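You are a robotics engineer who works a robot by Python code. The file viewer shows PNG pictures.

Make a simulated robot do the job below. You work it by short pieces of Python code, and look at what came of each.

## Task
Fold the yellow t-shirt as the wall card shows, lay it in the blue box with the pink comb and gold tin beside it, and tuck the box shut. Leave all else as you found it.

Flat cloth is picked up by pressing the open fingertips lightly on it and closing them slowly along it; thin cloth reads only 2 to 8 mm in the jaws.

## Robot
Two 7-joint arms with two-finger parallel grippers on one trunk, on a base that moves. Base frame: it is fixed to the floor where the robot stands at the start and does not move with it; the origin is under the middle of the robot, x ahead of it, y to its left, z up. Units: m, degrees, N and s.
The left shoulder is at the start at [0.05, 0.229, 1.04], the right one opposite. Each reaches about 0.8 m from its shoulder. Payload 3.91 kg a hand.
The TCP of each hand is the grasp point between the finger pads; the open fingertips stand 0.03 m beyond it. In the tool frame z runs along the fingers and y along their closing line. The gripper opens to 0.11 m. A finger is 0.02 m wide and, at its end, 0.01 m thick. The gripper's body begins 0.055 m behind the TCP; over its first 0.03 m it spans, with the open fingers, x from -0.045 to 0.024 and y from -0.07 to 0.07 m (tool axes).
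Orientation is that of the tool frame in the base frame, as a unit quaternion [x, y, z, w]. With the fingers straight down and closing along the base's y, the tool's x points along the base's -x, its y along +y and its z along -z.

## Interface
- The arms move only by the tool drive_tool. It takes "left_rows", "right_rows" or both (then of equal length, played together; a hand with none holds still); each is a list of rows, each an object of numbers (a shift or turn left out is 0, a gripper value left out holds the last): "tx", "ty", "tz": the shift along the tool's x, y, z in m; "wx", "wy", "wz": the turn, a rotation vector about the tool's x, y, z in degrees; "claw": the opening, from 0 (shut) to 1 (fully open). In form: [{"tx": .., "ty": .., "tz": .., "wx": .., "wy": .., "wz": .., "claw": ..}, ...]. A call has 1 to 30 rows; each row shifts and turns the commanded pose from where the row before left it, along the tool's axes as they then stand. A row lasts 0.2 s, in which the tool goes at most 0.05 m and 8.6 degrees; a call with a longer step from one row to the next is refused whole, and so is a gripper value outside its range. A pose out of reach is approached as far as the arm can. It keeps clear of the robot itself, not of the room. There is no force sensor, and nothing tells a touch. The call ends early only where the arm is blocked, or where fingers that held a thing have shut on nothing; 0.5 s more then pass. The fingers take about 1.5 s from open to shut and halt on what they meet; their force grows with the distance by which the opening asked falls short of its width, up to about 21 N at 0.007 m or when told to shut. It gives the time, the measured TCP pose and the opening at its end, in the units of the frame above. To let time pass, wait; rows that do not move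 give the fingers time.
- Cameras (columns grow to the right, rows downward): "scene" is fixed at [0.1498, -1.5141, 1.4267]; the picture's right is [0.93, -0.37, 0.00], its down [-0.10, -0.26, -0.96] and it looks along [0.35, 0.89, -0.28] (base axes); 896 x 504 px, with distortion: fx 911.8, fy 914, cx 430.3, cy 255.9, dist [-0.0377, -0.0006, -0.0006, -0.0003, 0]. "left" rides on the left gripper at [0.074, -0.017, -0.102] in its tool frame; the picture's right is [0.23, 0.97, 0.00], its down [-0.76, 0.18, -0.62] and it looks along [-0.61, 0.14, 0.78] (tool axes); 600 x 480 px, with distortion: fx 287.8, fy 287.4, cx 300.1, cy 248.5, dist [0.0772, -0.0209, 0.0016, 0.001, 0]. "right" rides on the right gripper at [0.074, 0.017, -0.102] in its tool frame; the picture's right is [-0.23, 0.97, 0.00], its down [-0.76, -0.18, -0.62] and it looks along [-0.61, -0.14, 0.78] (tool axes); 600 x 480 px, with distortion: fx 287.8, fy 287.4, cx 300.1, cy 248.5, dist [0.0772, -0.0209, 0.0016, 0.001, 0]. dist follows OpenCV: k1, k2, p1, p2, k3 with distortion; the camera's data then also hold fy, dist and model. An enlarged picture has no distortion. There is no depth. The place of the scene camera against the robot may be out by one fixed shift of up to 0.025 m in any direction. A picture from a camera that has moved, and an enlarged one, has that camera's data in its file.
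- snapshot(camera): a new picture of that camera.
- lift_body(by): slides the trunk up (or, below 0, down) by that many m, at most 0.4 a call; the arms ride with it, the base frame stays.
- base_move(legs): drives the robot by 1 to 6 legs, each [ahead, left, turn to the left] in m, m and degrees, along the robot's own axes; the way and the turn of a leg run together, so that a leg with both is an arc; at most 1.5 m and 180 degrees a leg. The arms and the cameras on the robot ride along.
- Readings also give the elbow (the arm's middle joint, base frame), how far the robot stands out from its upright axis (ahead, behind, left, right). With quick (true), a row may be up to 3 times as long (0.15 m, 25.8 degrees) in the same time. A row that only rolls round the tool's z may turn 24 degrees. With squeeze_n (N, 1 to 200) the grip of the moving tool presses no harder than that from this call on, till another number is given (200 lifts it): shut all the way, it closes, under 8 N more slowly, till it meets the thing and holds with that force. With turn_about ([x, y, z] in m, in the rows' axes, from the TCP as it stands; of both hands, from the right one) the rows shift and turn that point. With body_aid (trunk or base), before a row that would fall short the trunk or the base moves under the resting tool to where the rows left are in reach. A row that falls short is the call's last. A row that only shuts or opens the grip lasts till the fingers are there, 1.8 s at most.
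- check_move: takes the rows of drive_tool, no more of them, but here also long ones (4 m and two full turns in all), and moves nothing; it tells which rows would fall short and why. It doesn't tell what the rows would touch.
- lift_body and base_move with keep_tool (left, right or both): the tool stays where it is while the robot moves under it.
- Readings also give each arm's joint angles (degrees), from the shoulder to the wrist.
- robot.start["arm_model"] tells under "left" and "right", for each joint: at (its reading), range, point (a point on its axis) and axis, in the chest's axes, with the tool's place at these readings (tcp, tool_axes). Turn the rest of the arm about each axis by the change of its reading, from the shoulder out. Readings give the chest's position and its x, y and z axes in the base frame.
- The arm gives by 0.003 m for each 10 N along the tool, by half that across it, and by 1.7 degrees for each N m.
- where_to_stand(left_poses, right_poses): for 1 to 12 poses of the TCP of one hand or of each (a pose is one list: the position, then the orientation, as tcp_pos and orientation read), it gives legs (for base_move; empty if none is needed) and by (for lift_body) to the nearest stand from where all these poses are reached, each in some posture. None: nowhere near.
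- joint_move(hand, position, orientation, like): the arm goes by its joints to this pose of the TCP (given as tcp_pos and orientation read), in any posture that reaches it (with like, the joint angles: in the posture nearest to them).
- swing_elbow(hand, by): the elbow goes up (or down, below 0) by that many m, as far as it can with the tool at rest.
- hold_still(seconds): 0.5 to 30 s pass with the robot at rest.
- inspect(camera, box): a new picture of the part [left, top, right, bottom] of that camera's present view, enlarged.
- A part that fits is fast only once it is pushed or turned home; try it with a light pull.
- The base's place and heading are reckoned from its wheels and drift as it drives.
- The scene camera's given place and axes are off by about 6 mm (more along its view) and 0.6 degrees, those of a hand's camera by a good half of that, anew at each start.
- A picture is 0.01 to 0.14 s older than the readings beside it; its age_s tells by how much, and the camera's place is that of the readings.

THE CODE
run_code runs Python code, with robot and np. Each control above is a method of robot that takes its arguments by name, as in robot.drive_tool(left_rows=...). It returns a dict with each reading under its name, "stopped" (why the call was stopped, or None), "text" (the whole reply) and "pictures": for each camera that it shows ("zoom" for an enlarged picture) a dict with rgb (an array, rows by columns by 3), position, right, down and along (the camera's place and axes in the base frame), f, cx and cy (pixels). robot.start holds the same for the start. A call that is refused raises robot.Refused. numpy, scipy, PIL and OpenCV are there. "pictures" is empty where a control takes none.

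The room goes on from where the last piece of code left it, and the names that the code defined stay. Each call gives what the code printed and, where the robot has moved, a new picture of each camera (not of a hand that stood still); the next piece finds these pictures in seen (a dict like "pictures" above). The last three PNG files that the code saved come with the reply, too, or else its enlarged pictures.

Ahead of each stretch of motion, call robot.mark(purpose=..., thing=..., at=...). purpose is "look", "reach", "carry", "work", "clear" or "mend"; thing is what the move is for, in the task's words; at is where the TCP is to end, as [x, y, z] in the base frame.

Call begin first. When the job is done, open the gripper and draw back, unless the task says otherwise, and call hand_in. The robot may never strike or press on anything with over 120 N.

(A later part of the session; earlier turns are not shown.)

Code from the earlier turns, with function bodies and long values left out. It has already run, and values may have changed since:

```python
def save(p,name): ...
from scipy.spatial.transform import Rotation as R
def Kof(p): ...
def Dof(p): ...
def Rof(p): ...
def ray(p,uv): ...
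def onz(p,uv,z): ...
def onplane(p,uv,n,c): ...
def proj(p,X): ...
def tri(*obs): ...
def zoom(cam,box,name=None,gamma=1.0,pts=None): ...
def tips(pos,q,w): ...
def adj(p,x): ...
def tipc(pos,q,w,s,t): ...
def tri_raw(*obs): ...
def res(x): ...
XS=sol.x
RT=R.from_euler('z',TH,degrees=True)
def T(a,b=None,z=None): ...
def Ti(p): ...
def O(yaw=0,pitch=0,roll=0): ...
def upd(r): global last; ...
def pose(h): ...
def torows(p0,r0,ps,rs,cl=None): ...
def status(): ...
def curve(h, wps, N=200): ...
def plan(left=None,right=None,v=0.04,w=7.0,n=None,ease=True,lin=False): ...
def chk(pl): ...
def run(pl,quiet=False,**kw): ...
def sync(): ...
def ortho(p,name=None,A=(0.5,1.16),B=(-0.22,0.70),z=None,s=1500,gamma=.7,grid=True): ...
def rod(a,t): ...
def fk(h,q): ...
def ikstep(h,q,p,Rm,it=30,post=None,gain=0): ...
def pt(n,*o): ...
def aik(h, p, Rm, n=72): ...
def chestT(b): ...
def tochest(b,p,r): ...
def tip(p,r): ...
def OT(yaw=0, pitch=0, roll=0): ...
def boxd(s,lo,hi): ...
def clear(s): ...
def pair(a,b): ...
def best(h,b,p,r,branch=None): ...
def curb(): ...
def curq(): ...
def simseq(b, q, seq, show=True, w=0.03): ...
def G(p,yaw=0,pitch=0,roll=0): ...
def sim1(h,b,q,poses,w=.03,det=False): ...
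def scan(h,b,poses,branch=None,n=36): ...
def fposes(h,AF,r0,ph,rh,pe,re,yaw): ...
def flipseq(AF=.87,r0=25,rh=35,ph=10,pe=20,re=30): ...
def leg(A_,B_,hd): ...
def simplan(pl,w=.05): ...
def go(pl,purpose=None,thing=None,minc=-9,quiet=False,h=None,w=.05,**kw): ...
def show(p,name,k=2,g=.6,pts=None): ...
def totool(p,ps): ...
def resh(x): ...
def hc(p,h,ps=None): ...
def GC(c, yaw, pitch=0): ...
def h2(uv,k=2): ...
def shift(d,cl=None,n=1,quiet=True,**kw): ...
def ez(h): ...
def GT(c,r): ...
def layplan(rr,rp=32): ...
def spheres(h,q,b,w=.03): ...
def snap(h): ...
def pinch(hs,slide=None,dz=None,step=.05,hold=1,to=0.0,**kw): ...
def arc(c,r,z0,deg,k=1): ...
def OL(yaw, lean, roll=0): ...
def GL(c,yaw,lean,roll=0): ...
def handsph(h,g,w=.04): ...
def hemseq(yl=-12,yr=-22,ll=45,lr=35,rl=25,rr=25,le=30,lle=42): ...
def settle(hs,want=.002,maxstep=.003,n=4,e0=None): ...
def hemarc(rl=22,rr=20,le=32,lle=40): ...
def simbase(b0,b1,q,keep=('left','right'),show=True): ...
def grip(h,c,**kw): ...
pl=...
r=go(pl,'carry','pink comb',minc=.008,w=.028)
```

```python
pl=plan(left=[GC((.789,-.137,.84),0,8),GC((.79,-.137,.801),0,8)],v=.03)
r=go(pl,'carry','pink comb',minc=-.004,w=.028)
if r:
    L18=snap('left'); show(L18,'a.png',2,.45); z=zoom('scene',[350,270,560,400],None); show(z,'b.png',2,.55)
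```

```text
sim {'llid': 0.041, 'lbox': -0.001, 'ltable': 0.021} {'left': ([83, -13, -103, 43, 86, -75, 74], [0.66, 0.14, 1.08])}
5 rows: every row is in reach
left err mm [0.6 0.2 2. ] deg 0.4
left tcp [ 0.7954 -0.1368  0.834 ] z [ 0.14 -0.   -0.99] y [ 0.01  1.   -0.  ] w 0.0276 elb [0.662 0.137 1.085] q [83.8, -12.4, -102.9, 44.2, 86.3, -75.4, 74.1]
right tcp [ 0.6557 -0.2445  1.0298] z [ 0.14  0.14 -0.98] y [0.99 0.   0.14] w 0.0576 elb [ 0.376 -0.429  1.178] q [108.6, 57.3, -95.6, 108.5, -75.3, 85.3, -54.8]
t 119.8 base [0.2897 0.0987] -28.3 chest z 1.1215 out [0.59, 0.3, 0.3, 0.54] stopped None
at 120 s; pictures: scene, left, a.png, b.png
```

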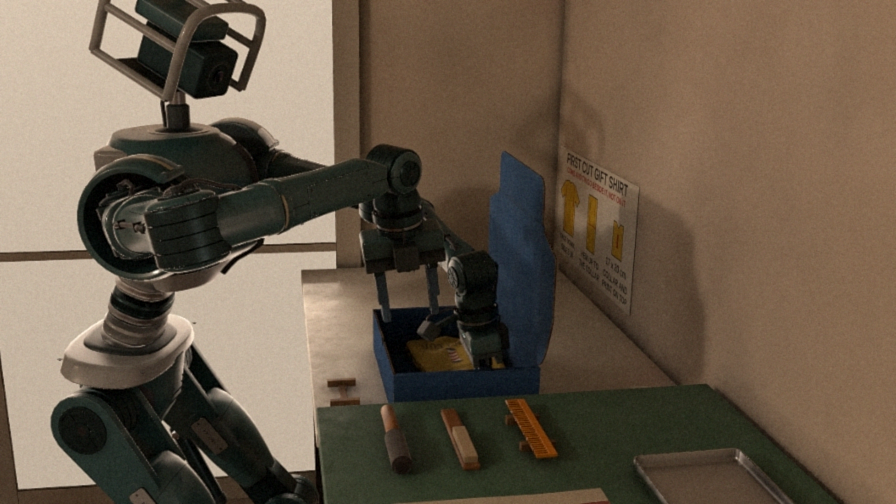

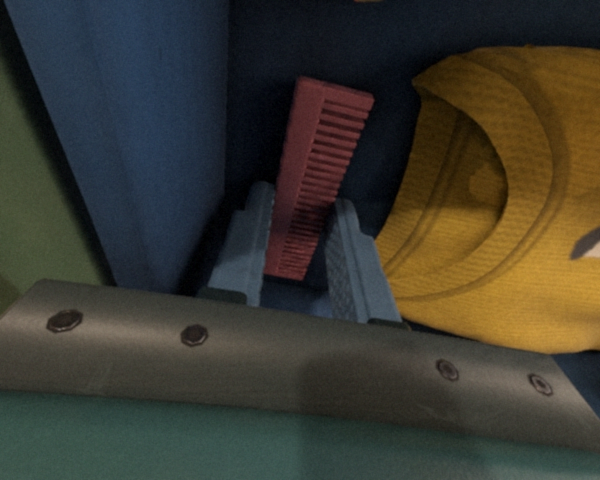

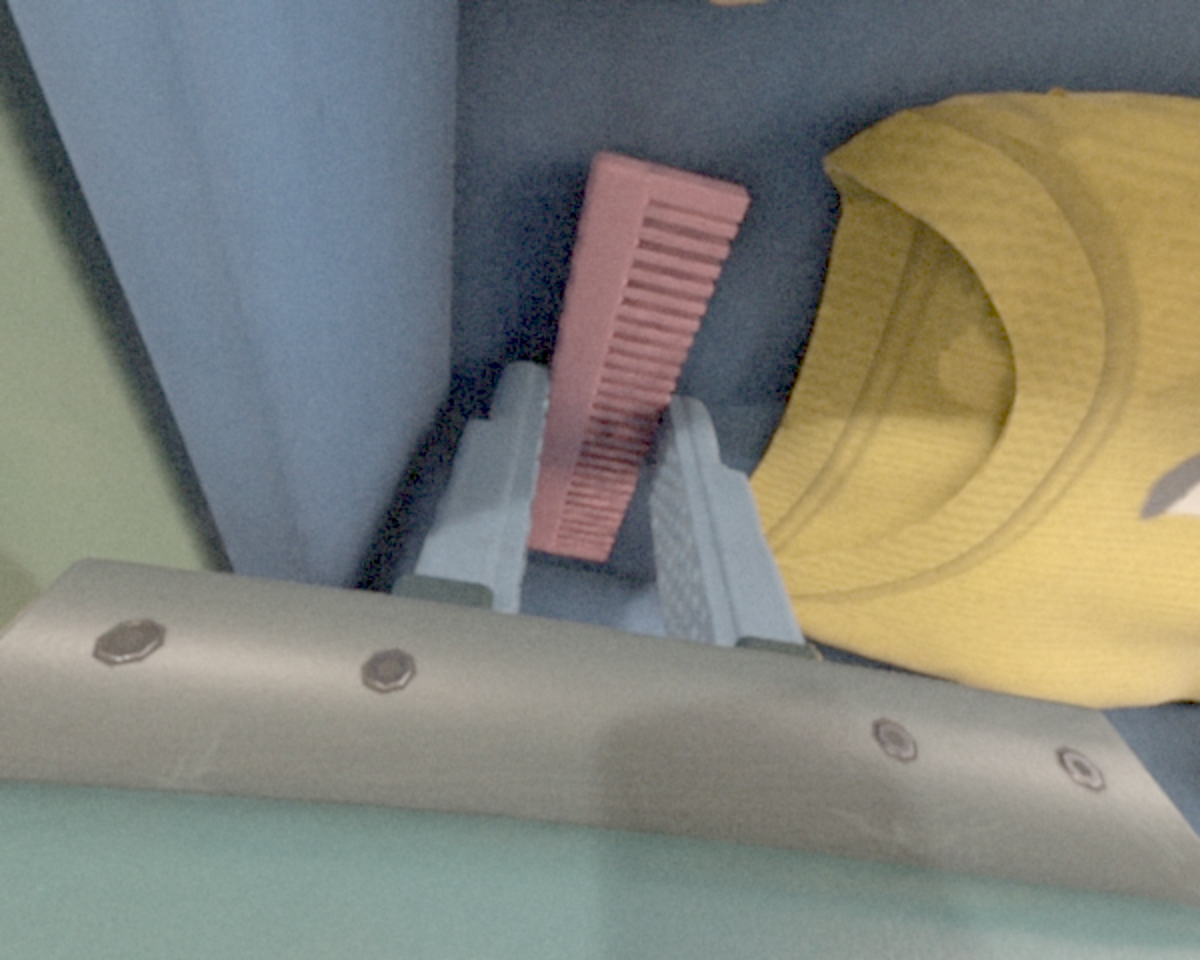

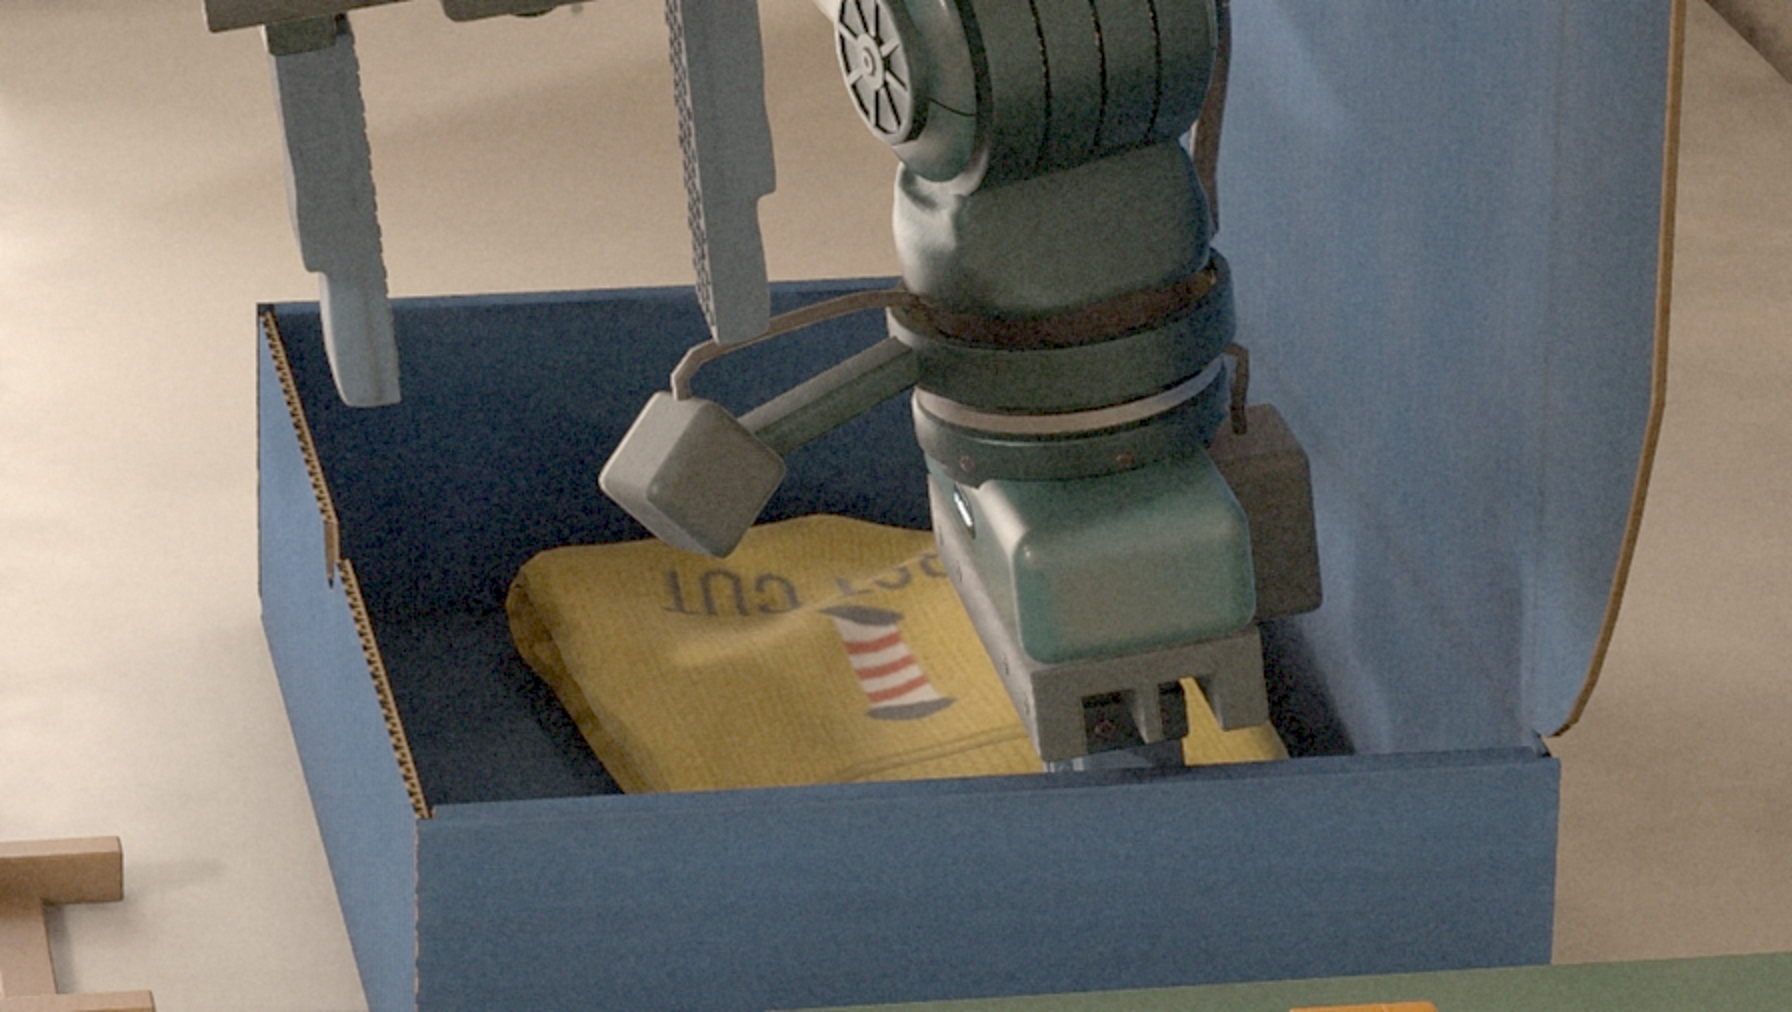

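```python
robot.mark(purpose='clear',thing='pink comb',at=T(.69,0,.98).tolist())
grip('left',.315)
pl=plan(left=[GC((.789,-.137,.85),0,8),GC((.775,-.12,.905),0,11),GC((.69,-.01,.955),0,22)+(.45,)],v=.04)
r=go(pl,minc=-.004,w=.035)
if r:
    L19=snap('left'); zz=hc(zoom('left',[110,0,490,260]),'left'); show(zz,'a.png',2,.5); ortho(L19,'b.png',A=(.62,.9),B=(-.22,.15),s=3000,z=.815,gamma=.5)
```

```text
left width 0.0344 None
sim {'llid': 0.041, 'lbox': -0.005, 'ltable': 0.033, 'arms': 0.035} {'left': ([108, 14, -99, 110, 84, -88, 112], [0.7, 0.28, 1.21])}
NOT RUN: too tight
at 120 s; pictures: scene, left
```

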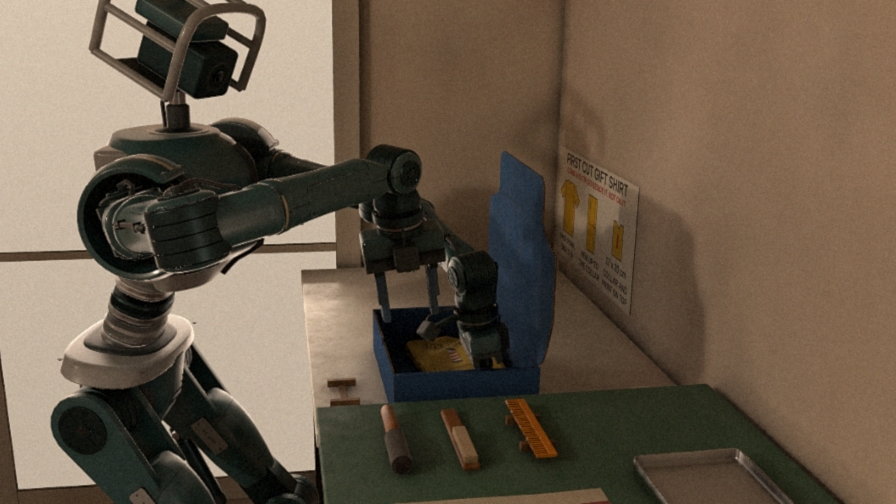

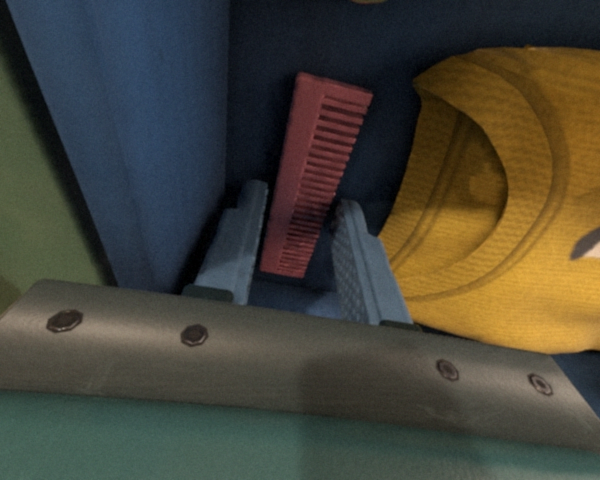

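```python
pl=plan(left=[GC((.789,-.136,.85),0,8),GC((.775,-.118,.905),0,11),GC((.69,-.01,.955),0,22)+(.45,)],v=.04)
r=go(pl,minc=-.007,w=.035)
if r:
    L19=snap('left'); zz=hc(zoom('left',[110,0,490,260]),'left'); show(zz,'a.png',2,.5); ortho(L19,'b.png',A=(.62,.9),B=(-.22,.15),s=3000,z=.815,gamma=.5)
```

```text
sim {'llid': 0.041, 'lbox': -0.004, 'ltable': 0.033, 'arms': 0.037} {'left': ([107, 14, -99, 110, 84, -88, 112], [0.7, 0.28, 1.21])}
9 rows: every row is in reach
left err mm [0.5 1.  1.8] deg 0.3
left tcp [ 0.6876 -0.009   0.988 ] z [ 0.38 -0.01 -0.93] y [ 0.    1.   -0.01] w 0.0496 elb [0.697 0.278 1.211] q [107.6, 14.6, -99.0, 111.0, 83.6, -87.6, 111.9]
right tcp [ 0.6556 -0.2446  1.0295] z [ 0.14  0.14 -0.98] y [0.99 0.   0.14] w 0.0576 elb [ 0.376 -0.429  1.179] q [108.5, 57.3, -95.6, 108.6, -75.4, 85.2, -54.8]
t 122.7 base [0.2897 0.0987] -28.3 chest z 1.1223 out [0.5, 0.3, 0.34, 0.54] stopped None
at 123 s; pictures: scene, left, a.png, b.png
```

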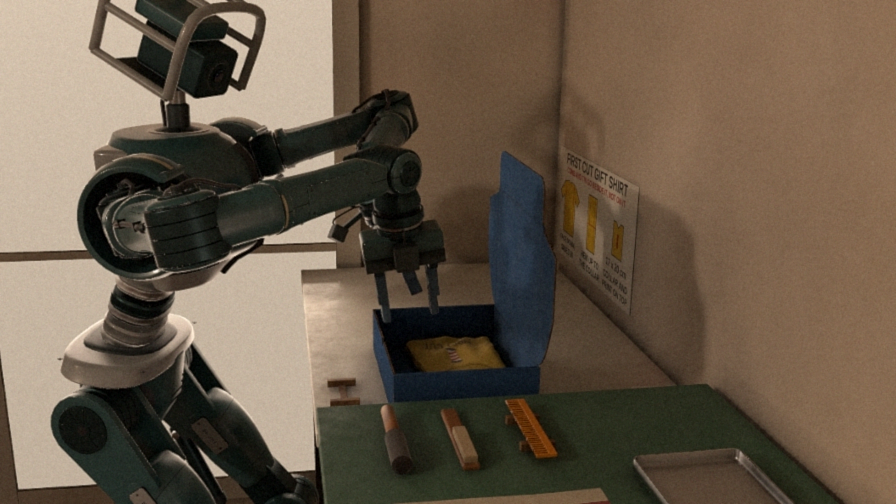

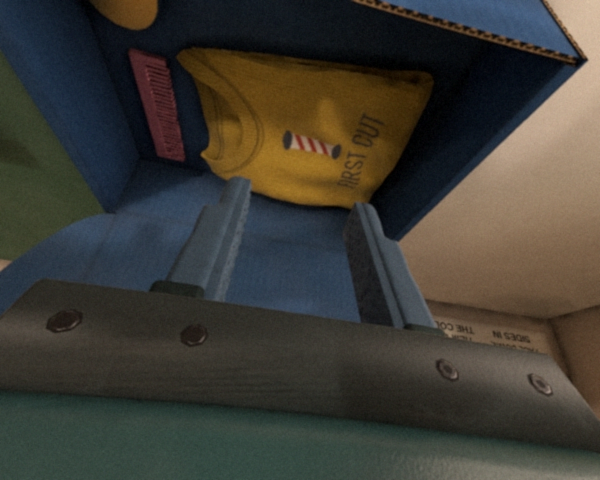

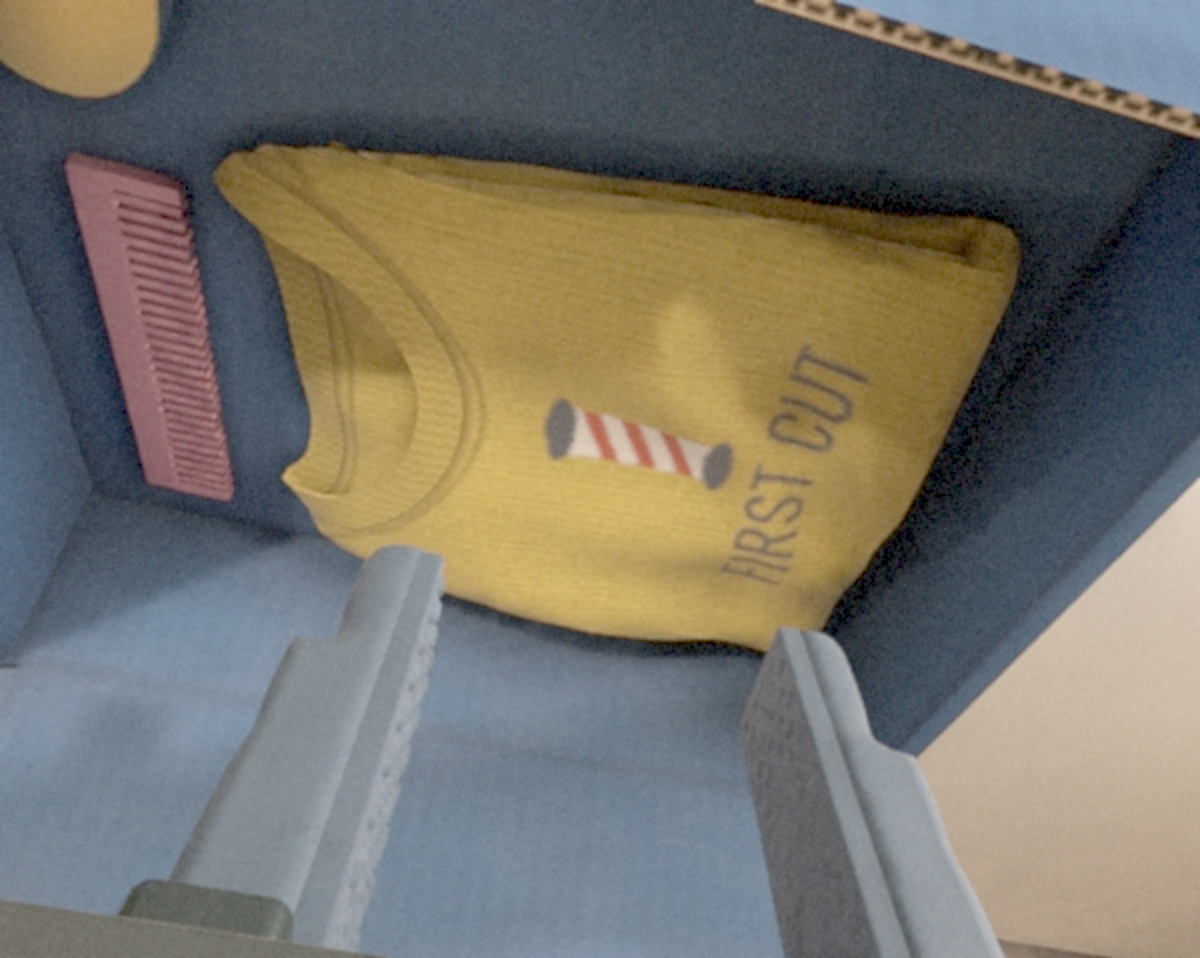

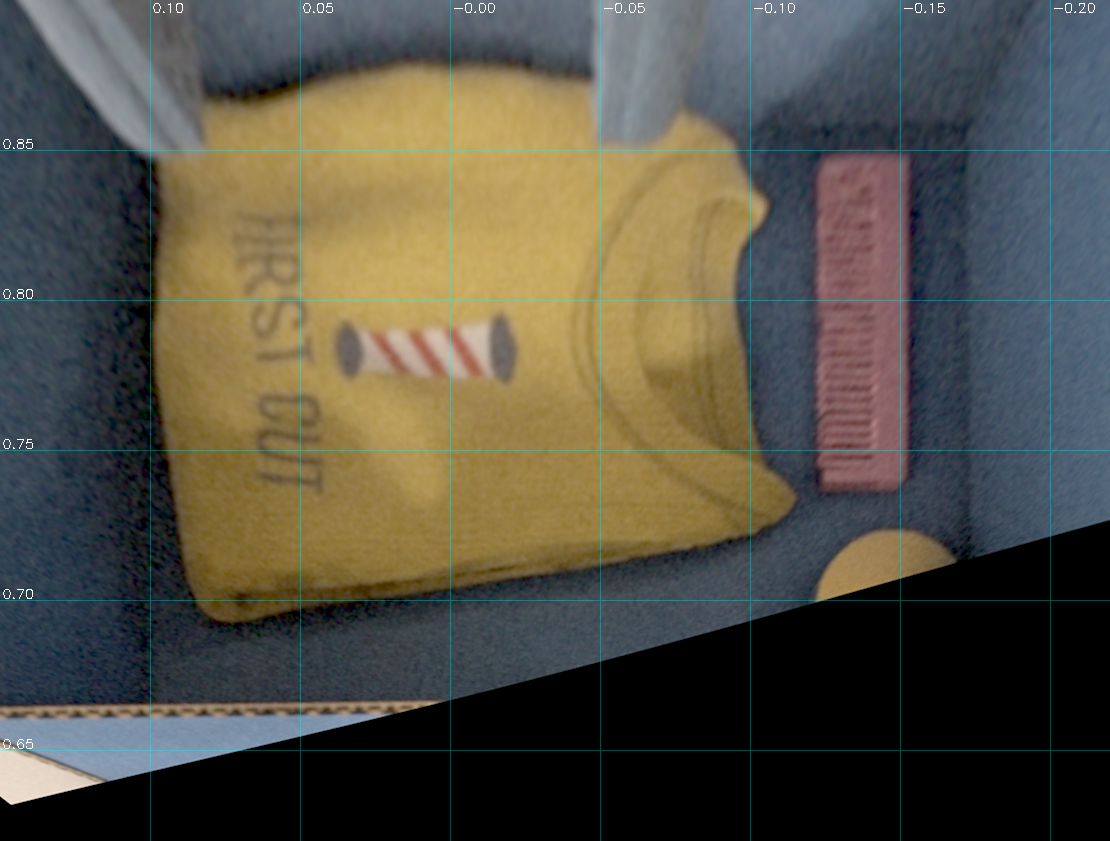

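```python
z=zoom('scene',[395,315,515,380],None); show(z,'a.png',2,.5); zS=adj(z,XS)
print('floor back edge',Ti(onz(zz,h2((95,497)),.801)),'comb ends',Ti(onz(zz,h2((68,158)),.806)),Ti(onz(zz,h2((147,482)),.806)))
for n,uv,z_ in(('near fold corner',(985,220),.815),('near mid',(640,181),.808),('near hem',(335,143),.808),('neck near',(216,175),.806),('neck far',(283,477),.812),('far mid',(600,635),.83),('far fold',(780,650),.828),('fold mid',(925,480),.822),('fold near',(1019,250),.822)):
    print(n,Ti(onz(zz,h2(uv),z_)))
```

```text
floor back edge [ 0.8781 -0.1811  0.801 ] comb ends [ 0.7449 -0.1551  0.806 ] [ 0.8582 -0.1569  0.806 ]
near fold corner [0.6932 0.0712 0.815 ]
near mid [ 0.7102 -0.0112  0.808 ]
near hem [ 0.7215 -0.086   0.808 ]
neck near [ 0.7388 -0.1173  0.806 ]
neck far [ 0.8342 -0.1056  0.812 ]
far mid [0.8598 0.0141 0.83  ]
far fold [0.8487 0.0815 0.828 ]
fold mid [0.7638 0.0943 0.822 ]
fold near [0.6941 0.0798 0.822 ]
at 123 s; pictures: a.png
```

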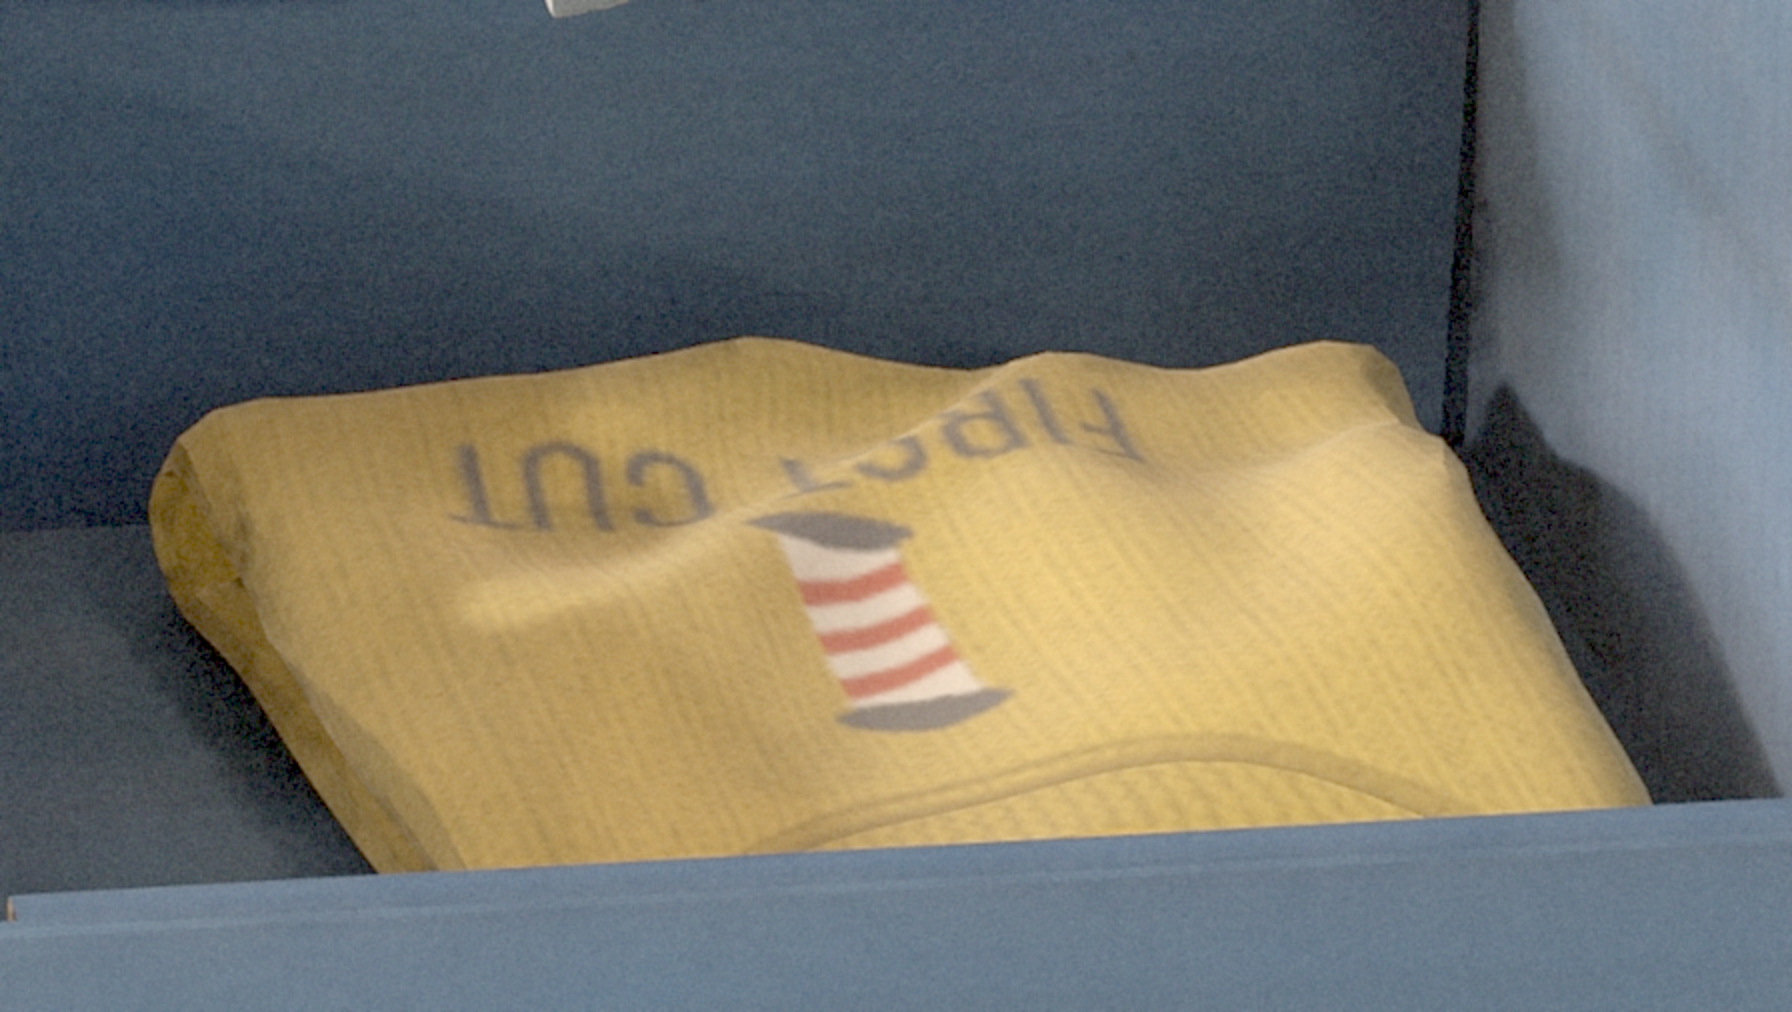

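```python
zw=hc(zoom('left',[0,170,460,340]),'left'); show(zw,'a.png',2,.5)
zs=zoom('scene',[475,145,565,265]); show(zs,'b.png',2,.5)
LID=dict(left=dict(A=.875,z=.879,B=.109),right=dict(A=.872,z=.884,B=-.169))
def lidT(h,phi):
    L=LID[h]; return R.from_euler('y',-phi,degrees=True),np.array([L['A'],0,L['z']])
def WG(h,psi,phi,s=.175,d=.045,tilt=25,back=0):
    sg=1 if h=='left' else -1; Rl,o=lidT(h,phi); Rw=R.from_euler('z',sg*psi,degrees=True)
    p=o+Rl.apply(np.array([0,LID[h]['B'],s])+Rw.apply([0,sg*d,0]))
    r=RT*Rl*Rw*RT.inv()*OT(-90,0,-sg*tilt)
    return tip(p,r)-back*(RT.inv()*r).apply([0,0,1]),r
def both(*a,**k): return dict(left=WG('left',*a,**k),right=WG('right',*a,**k))
for b4 in((.29,.05,3,1.25),(.27,.03,2,1.25),(.27,.03,2,1.18)):
    print(b4); q4,_=simbase(curb(),b4,curq(),keep=())
    simseq(b4,q4,[('via',dict(left=G((.76,.19,1.13),-50,10,-15),right=G((.80,-.25,1.13),-90,5,20))),('pre',both(0,0,back=.06)),('grip',both(0,0)),('60',both(60,0)),('118',both(118,0)),('t25',both(102,25)),('t50',both(98,52)),('out',both(98,52,back=.05))],w=.01)
```

```text
(0.29, 0.05, 3, 1.25)
base {} 0 {'left': ([108, 15, -99, 111, 84, -88, 112], [0.62, 0.36, 1.34], [0.7, 0.1, 1.1]), 'right': ([108, 57, -96, 109, -75, 85, -55], [0.54, -0.42, 1.31], [0.77, -0.14, 1.14])}
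via {} {}
     left [104  43 -91 104 101 -78   7] elb [0.55 0.49 1.31]
     right [105  65 -95  89 -68  85 -63] elb [ 0.51 -0.44  1.29]
pre {'llid': 0.023, 'rlid': 0.028} {}
     left [ 94  25 -86  59 111 -84 -59] elb [0.61 0.41 1.27]
     right [100  49 -95  61 -62  89 -75] elb [ 0.58 -0.39  1.28]
grip {'llid': -0.004, 'rlid': -0.007} {}
     left [ 89  23 -87  60 109 -78 -58] elb [0.62 0.4  1.25]
     right [ 94  49 -96  65 -62  81 -73] elb [ 0.58 -0.38  1.26]
60 {'llid': -0.01, 'rlid': -0.01} {}
     left [  98   30 -100   95   82  -63   36] elb [0.6  0.43 1.29]
     right [ 104   62 -106  104  -92   61   16] elb [ 0.52 -0.43  1.28]
118 {'llid': 0.022, 'rlid': 0.024, 'arms': 0.042} {}
     left [ 100    7 -102   82   76  -85  101] elb [0.63 0.32 1.3 ]
     right [ 105   42 -108  105 -106   81   95] elb [ 0.6  -0.36  1.31]
t25 {'llid': 0.041, 'rlid': 0.044, 'arms': 0.049} {}
     left [ 101   12 -117  119   41  -85  128] elb [0.63 0.35 1.3 ]
     right [  99   58 -121  138 -155   79  112] elb [ 0.54 -0.42  1.27]
t50 {} {'right': 0.065}
     left [  84   -3 -141  116    8 -113  151] elb [0.63 0.27 1.2 ]
     right [  92   18 -147  133 -164  115  158] elb [ 0.65 -0.25  1.24]
out {} {'left': 0.006, 'right': 0.069}
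     left [  93  -21 -147  123   31 -115  172] elb [0.62 0.17 1.25]
     right [  94   20 -147  142 -164  115  158] elb [ 0.65 -0.26  1.25]
(0.27, 0.03, 2, 1.25)
base {} 0 {'left': ([108, 15, -99, 111, 84, -88, 112], [0.6, 0.33, 1.34], [0.68, 0.08, 1.1]), 'right': ([108, 57, -96, 109, -75, 85, -55], [0.51, -0.44, 1.31], [0.74, -0.17, 1.14])}
via {} {}
     left [104  45 -92 100 102 -78   2] elb [0.53 0.47 1.3 ]
     right [104  59 -95  84 -68  84 -63] elb [ 0.51 -0.45  1.29]
pre {'llid': 0.023, 'rlid': 0.028} {}
     left [ 94  25 -86  52 112 -86 -64] elb [0.6  0.38 1.27]
     right [ 98  42 -94  53 -62  89 -76] elb [ 0.58 -0.38  1.28]
grip {'llid': -0.004, 'rlid': -0.007} {}
     left [ 89  23 -87  53 110 -80 -63] elb [0.6  0.37 1.25]
     right [ 93  41 -95  57 -62  82 -74] elb [ 0.58 -0.38  1.26]
60 {'llid': -0.01, 'rlid': -0.01} {}
     left [  98   32 -100   92   84  -62   31] elb [0.58 0.42 1.28]
     right [ 104   55 -107   99  -90   59   17] elb [ 0.53 -0.43  1.29]
118 {'llid': 0.022, 'rlid': 0.024, 'arms': 0.042} {}
     left [ 100   10 -104   81   77  -83   98] elb [0.62 0.31 1.3 ]
     right [ 106   35 -110   97 -104   79   94] elb [ 0.59 -0.35  1.32]
t25 {'llid': 0.041, 'rlid': 0.044, 'arms': 0.049} {}
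     left [ 101   18 -118  118   39  -82  125] elb [0.61 0.35 1.3 ]
     right [ 102   49 -123  133 -152   77  115] elb [ 0.55 -0.41  1.29]
t50 {} {'right': 0.055}
     left [  84    4 -140  117    3 -110  148] elb [0.62 0.28 1.2 ]
     right [  93   15 -147  129 -164  112  158] elb [ 0.63 -0.25  1.25]
out {} {'left': 0.006, 'right': 0.054}
     left [  92  -11 -147  124   21 -115  166] elb [0.62 0.2  1.24]
     right [  93   15 -147  137 -164  115  159] elb [ 0.63 -0.26  1.25]
(0.27, 0.03, 2, 1.18)
base {} 0 {'left': ([108, 15, -99, 111, 84, -88, 112], [0.6, 0.33, 1.27], [0.68, 0.08, 1.03]), 'right': ([108, 57, -96, 109, -75, 85, -55], [0.51, -0.44, 1.24], [0.74, -0.17, 1.07])}
via {} {}
     left [108  43 -86  95 107 -87   2] elb [0.53 0.46 1.26]
     right [111  55 -92  79 -65  93 -62] elb [ 0.52 -0.43  1.25]
pre {'llid': 0.023, 'rlid': 0.028} {}
     left [100  22 -82  46 111 -94 -63] elb [0.6  0.37 1.23]
     right [105  38 -92  47 -61  97 -75] elb [ 0.58 -0.37  1.24]
grip {'llid': -0.004, 'rlid': -0.007} {}
     left [ 95  22 -83  51 110 -87 -61] elb [0.6  0.37 1.21]
     right [100  40 -93  55 -62  89 -72] elb [ 0.58 -0.37  1.22]
60 {'llid': -0.01, 'rlid': -0.01} {}
     left [102  32 -94  91  89 -70  28] elb [0.57 0.42 1.24]
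     right [ 110   54 -103   97  -84   68   15] elb [ 0.52 -0.43  1.24]
118 {'llid': 0.022, 'rlid': 0.024, 'arms': 0.042} {}
     left [ 107   10 -100   79   83  -88   94] elb [0.61 0.31 1.27]
     right [ 114   35 -109   96  -96   83   89] elb [ 0.58 -0.35  1.28]
t25 {'llid': 0.041, 'rlid': 0.044, 'arms': 0.049} {}
     left [ 109   20 -112  121   49  -83  120] elb [0.59 0.36 1.27]
     right [ 114   51 -120  135 -138   77  109] elb [ 0.53 -0.42  1.26]
t50 {} {'right': 0.039}
     left [  95    6 -135  127   10 -111  146] elb [0.62 0.29 1.19]
     right [ 105   19 -147  140 -164  110  156] elb [ 0.62 -0.28  1.24]
out {} {'right': 0.042}
     left [ 106  -13 -141  134   31 -114  169] elb [0.61 0.19 1.25]
     right [ 103   17 -147  144 -164  115  158] elb [ 0.63 -0.27  1.23]
at 123 s; pictures: a.png, b.png
```

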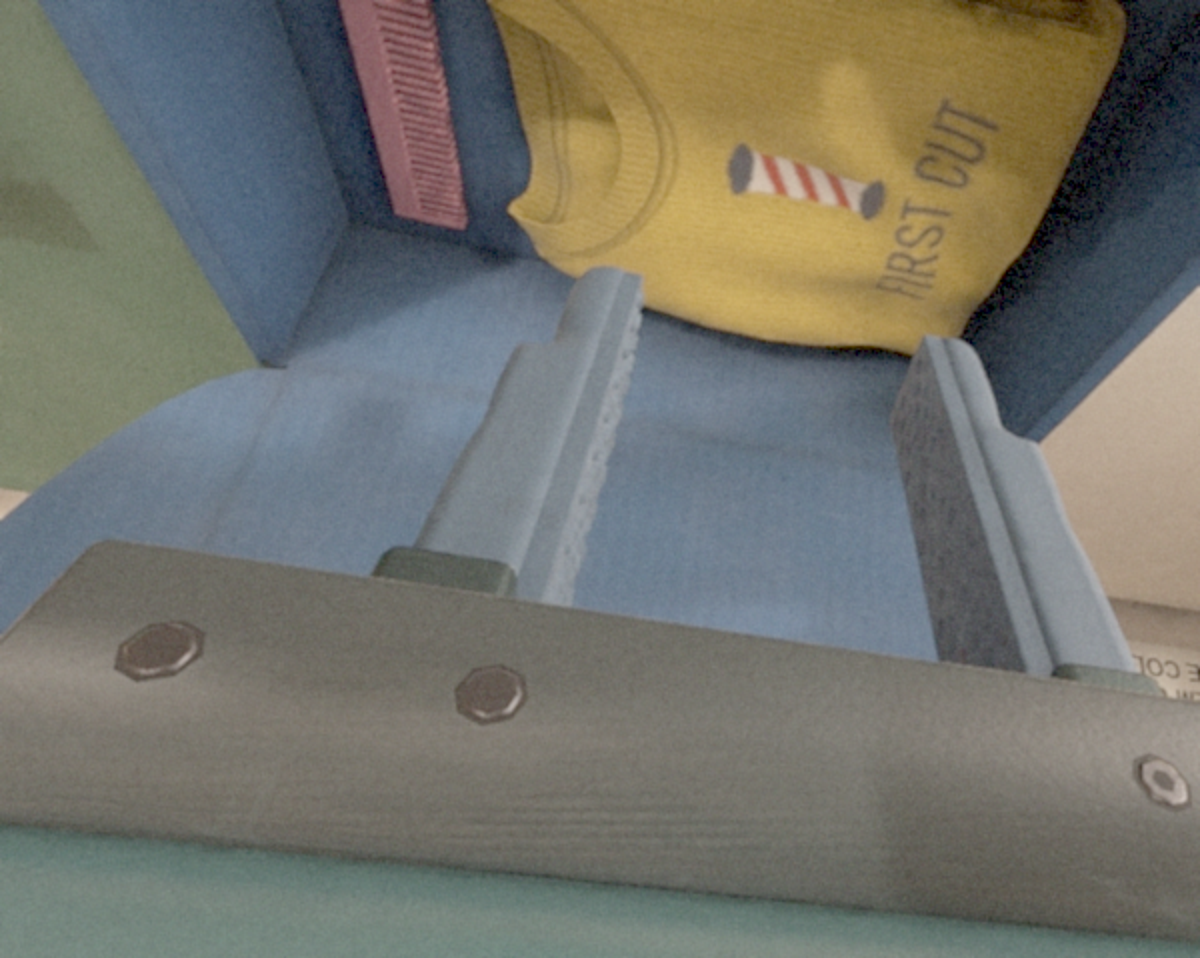

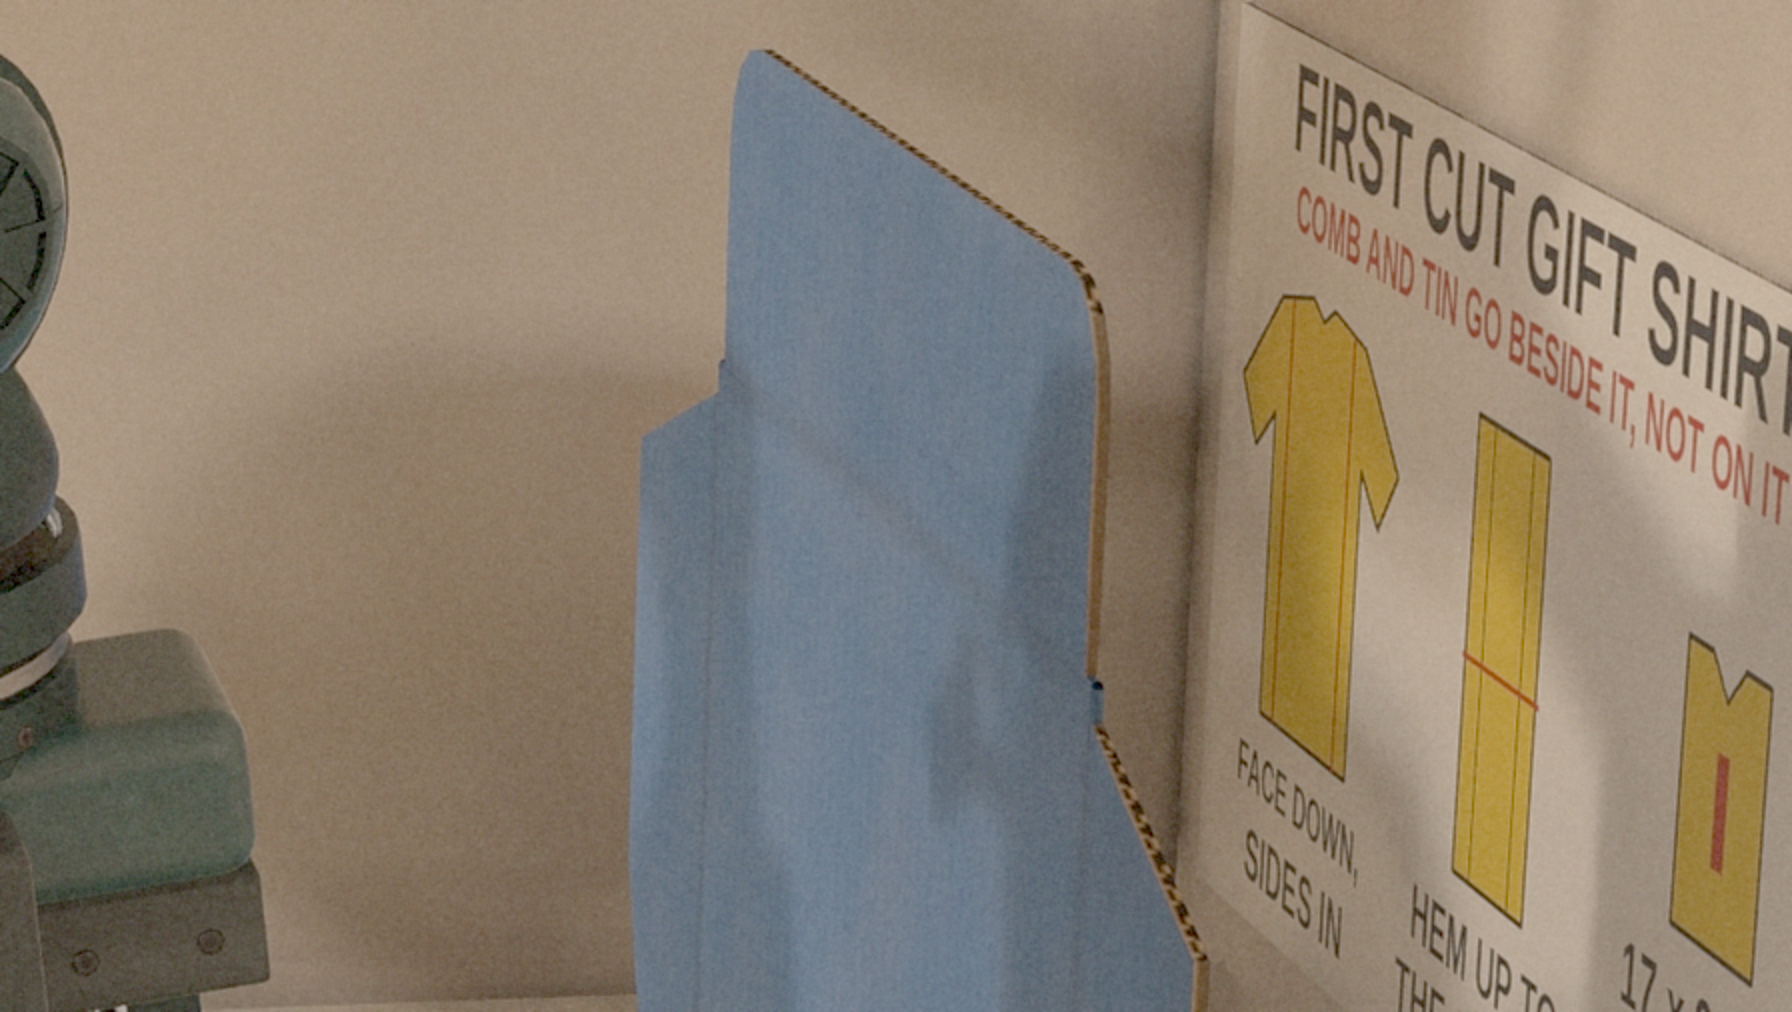

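```python
import inspect as _i
print(LID)
status()
p=robot.snapshot(camera='scene')
from PIL import Image
Image.fromarray(p['pictures']['scene']['rgb']).save('sc.png')
z=zoom('scene',[330,120,640,420],'z1.png',1.0)
```

```text
{'left': {'A': 0.875, 'z': 0.879, 'B': 0.109}, 'right': {'A': 0.872, 'z': 0.884, 'B': -0.169}}
left tcp [ 0.6876 -0.009   0.988 ] z [ 0.38 -0.01 -0.93] y [ 0.    1.   -0.01] w 0.0496 elb [0.697 0.278 1.211] q [107.6, 14.6, -99.0, 111.0, 83.6, -87.6, 111.9]
right tcp [ 0.6556 -0.2446  1.0295] z [ 0.14  0.14 -0.98] y [0.99 0.   0.14] w 0.0576 elb [ 0.376 -0.429  1.179] q [108.5, 57.3, -95.6, 108.6, -75.4, 85.2, -54.8]
t 122.7 base [0.2897 0.0987] -28.3 chest z 1.1223 out [0.5, 0.3, 0.34, 0.54] stopped None
at 123 s; pictures: sc.png, z1.png
```

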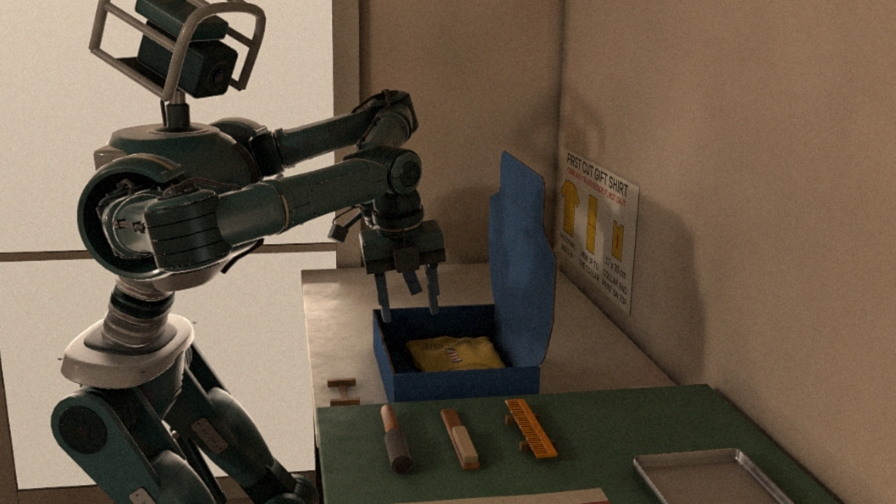

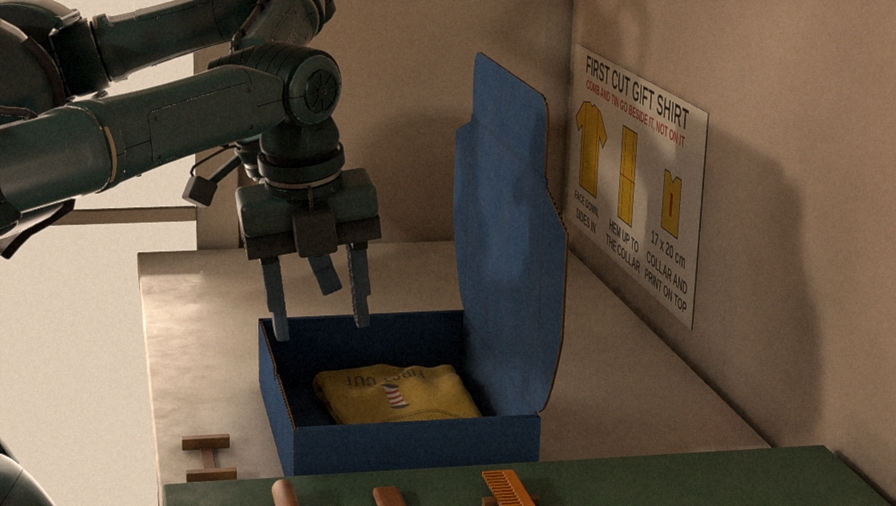

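```python
pl_=snap('left'); show(pl_,'l.png',2,.6)
pr_=snap('right'); show(pr_,'r.png',2,.6)
print(robot.start['arm_model']['right'])
```

```text
{'at': [113.5, 60.35, -91.99, 124.05, -69.58, 98.16, -114.78], 'range': [[-66.0, 170.0], [-23.0, 147.0], [-147.0, 147.0], [2.0, 144.0], [-164.0, 164.0], [-115.0, 115.0], [-172.0, 172.0]], 'point': [[0.05, -0.1646, 0.0], [0.05, -0.229, 0.0], [0.0922, -0.3098, 0.0183], [0.2068, -0.4885, 0.0674], [0.2635, -0.4114, 0.0886], [0.3487, -0.2285, 0.1193], [0.3486, -0.228, 0.0643]], 'axis': [[0.0, -1.0, 0.0], [0.3988, 0.0, -0.917], [0.4536, -0.8691, 0.1973], [-0.3709, 0.0172, 0.9285], [0.4175, 0.8962, 0.1502], [-0.9068, 0.4214, 0.0058], [-0.0018, 0.01, -0.9999]], 'slides': [False, False, False, False, False, False, False], 'tcp': [0.3483, -0.2266, -0.0707], 'tool_axes': [[-1.0, 0.0025, 0.0018], [0.0026, 0.9999, 0.0099], [-0.0018, 0.01, -0.9999]]}
at 123 s; pictures: l.png, r.png
```

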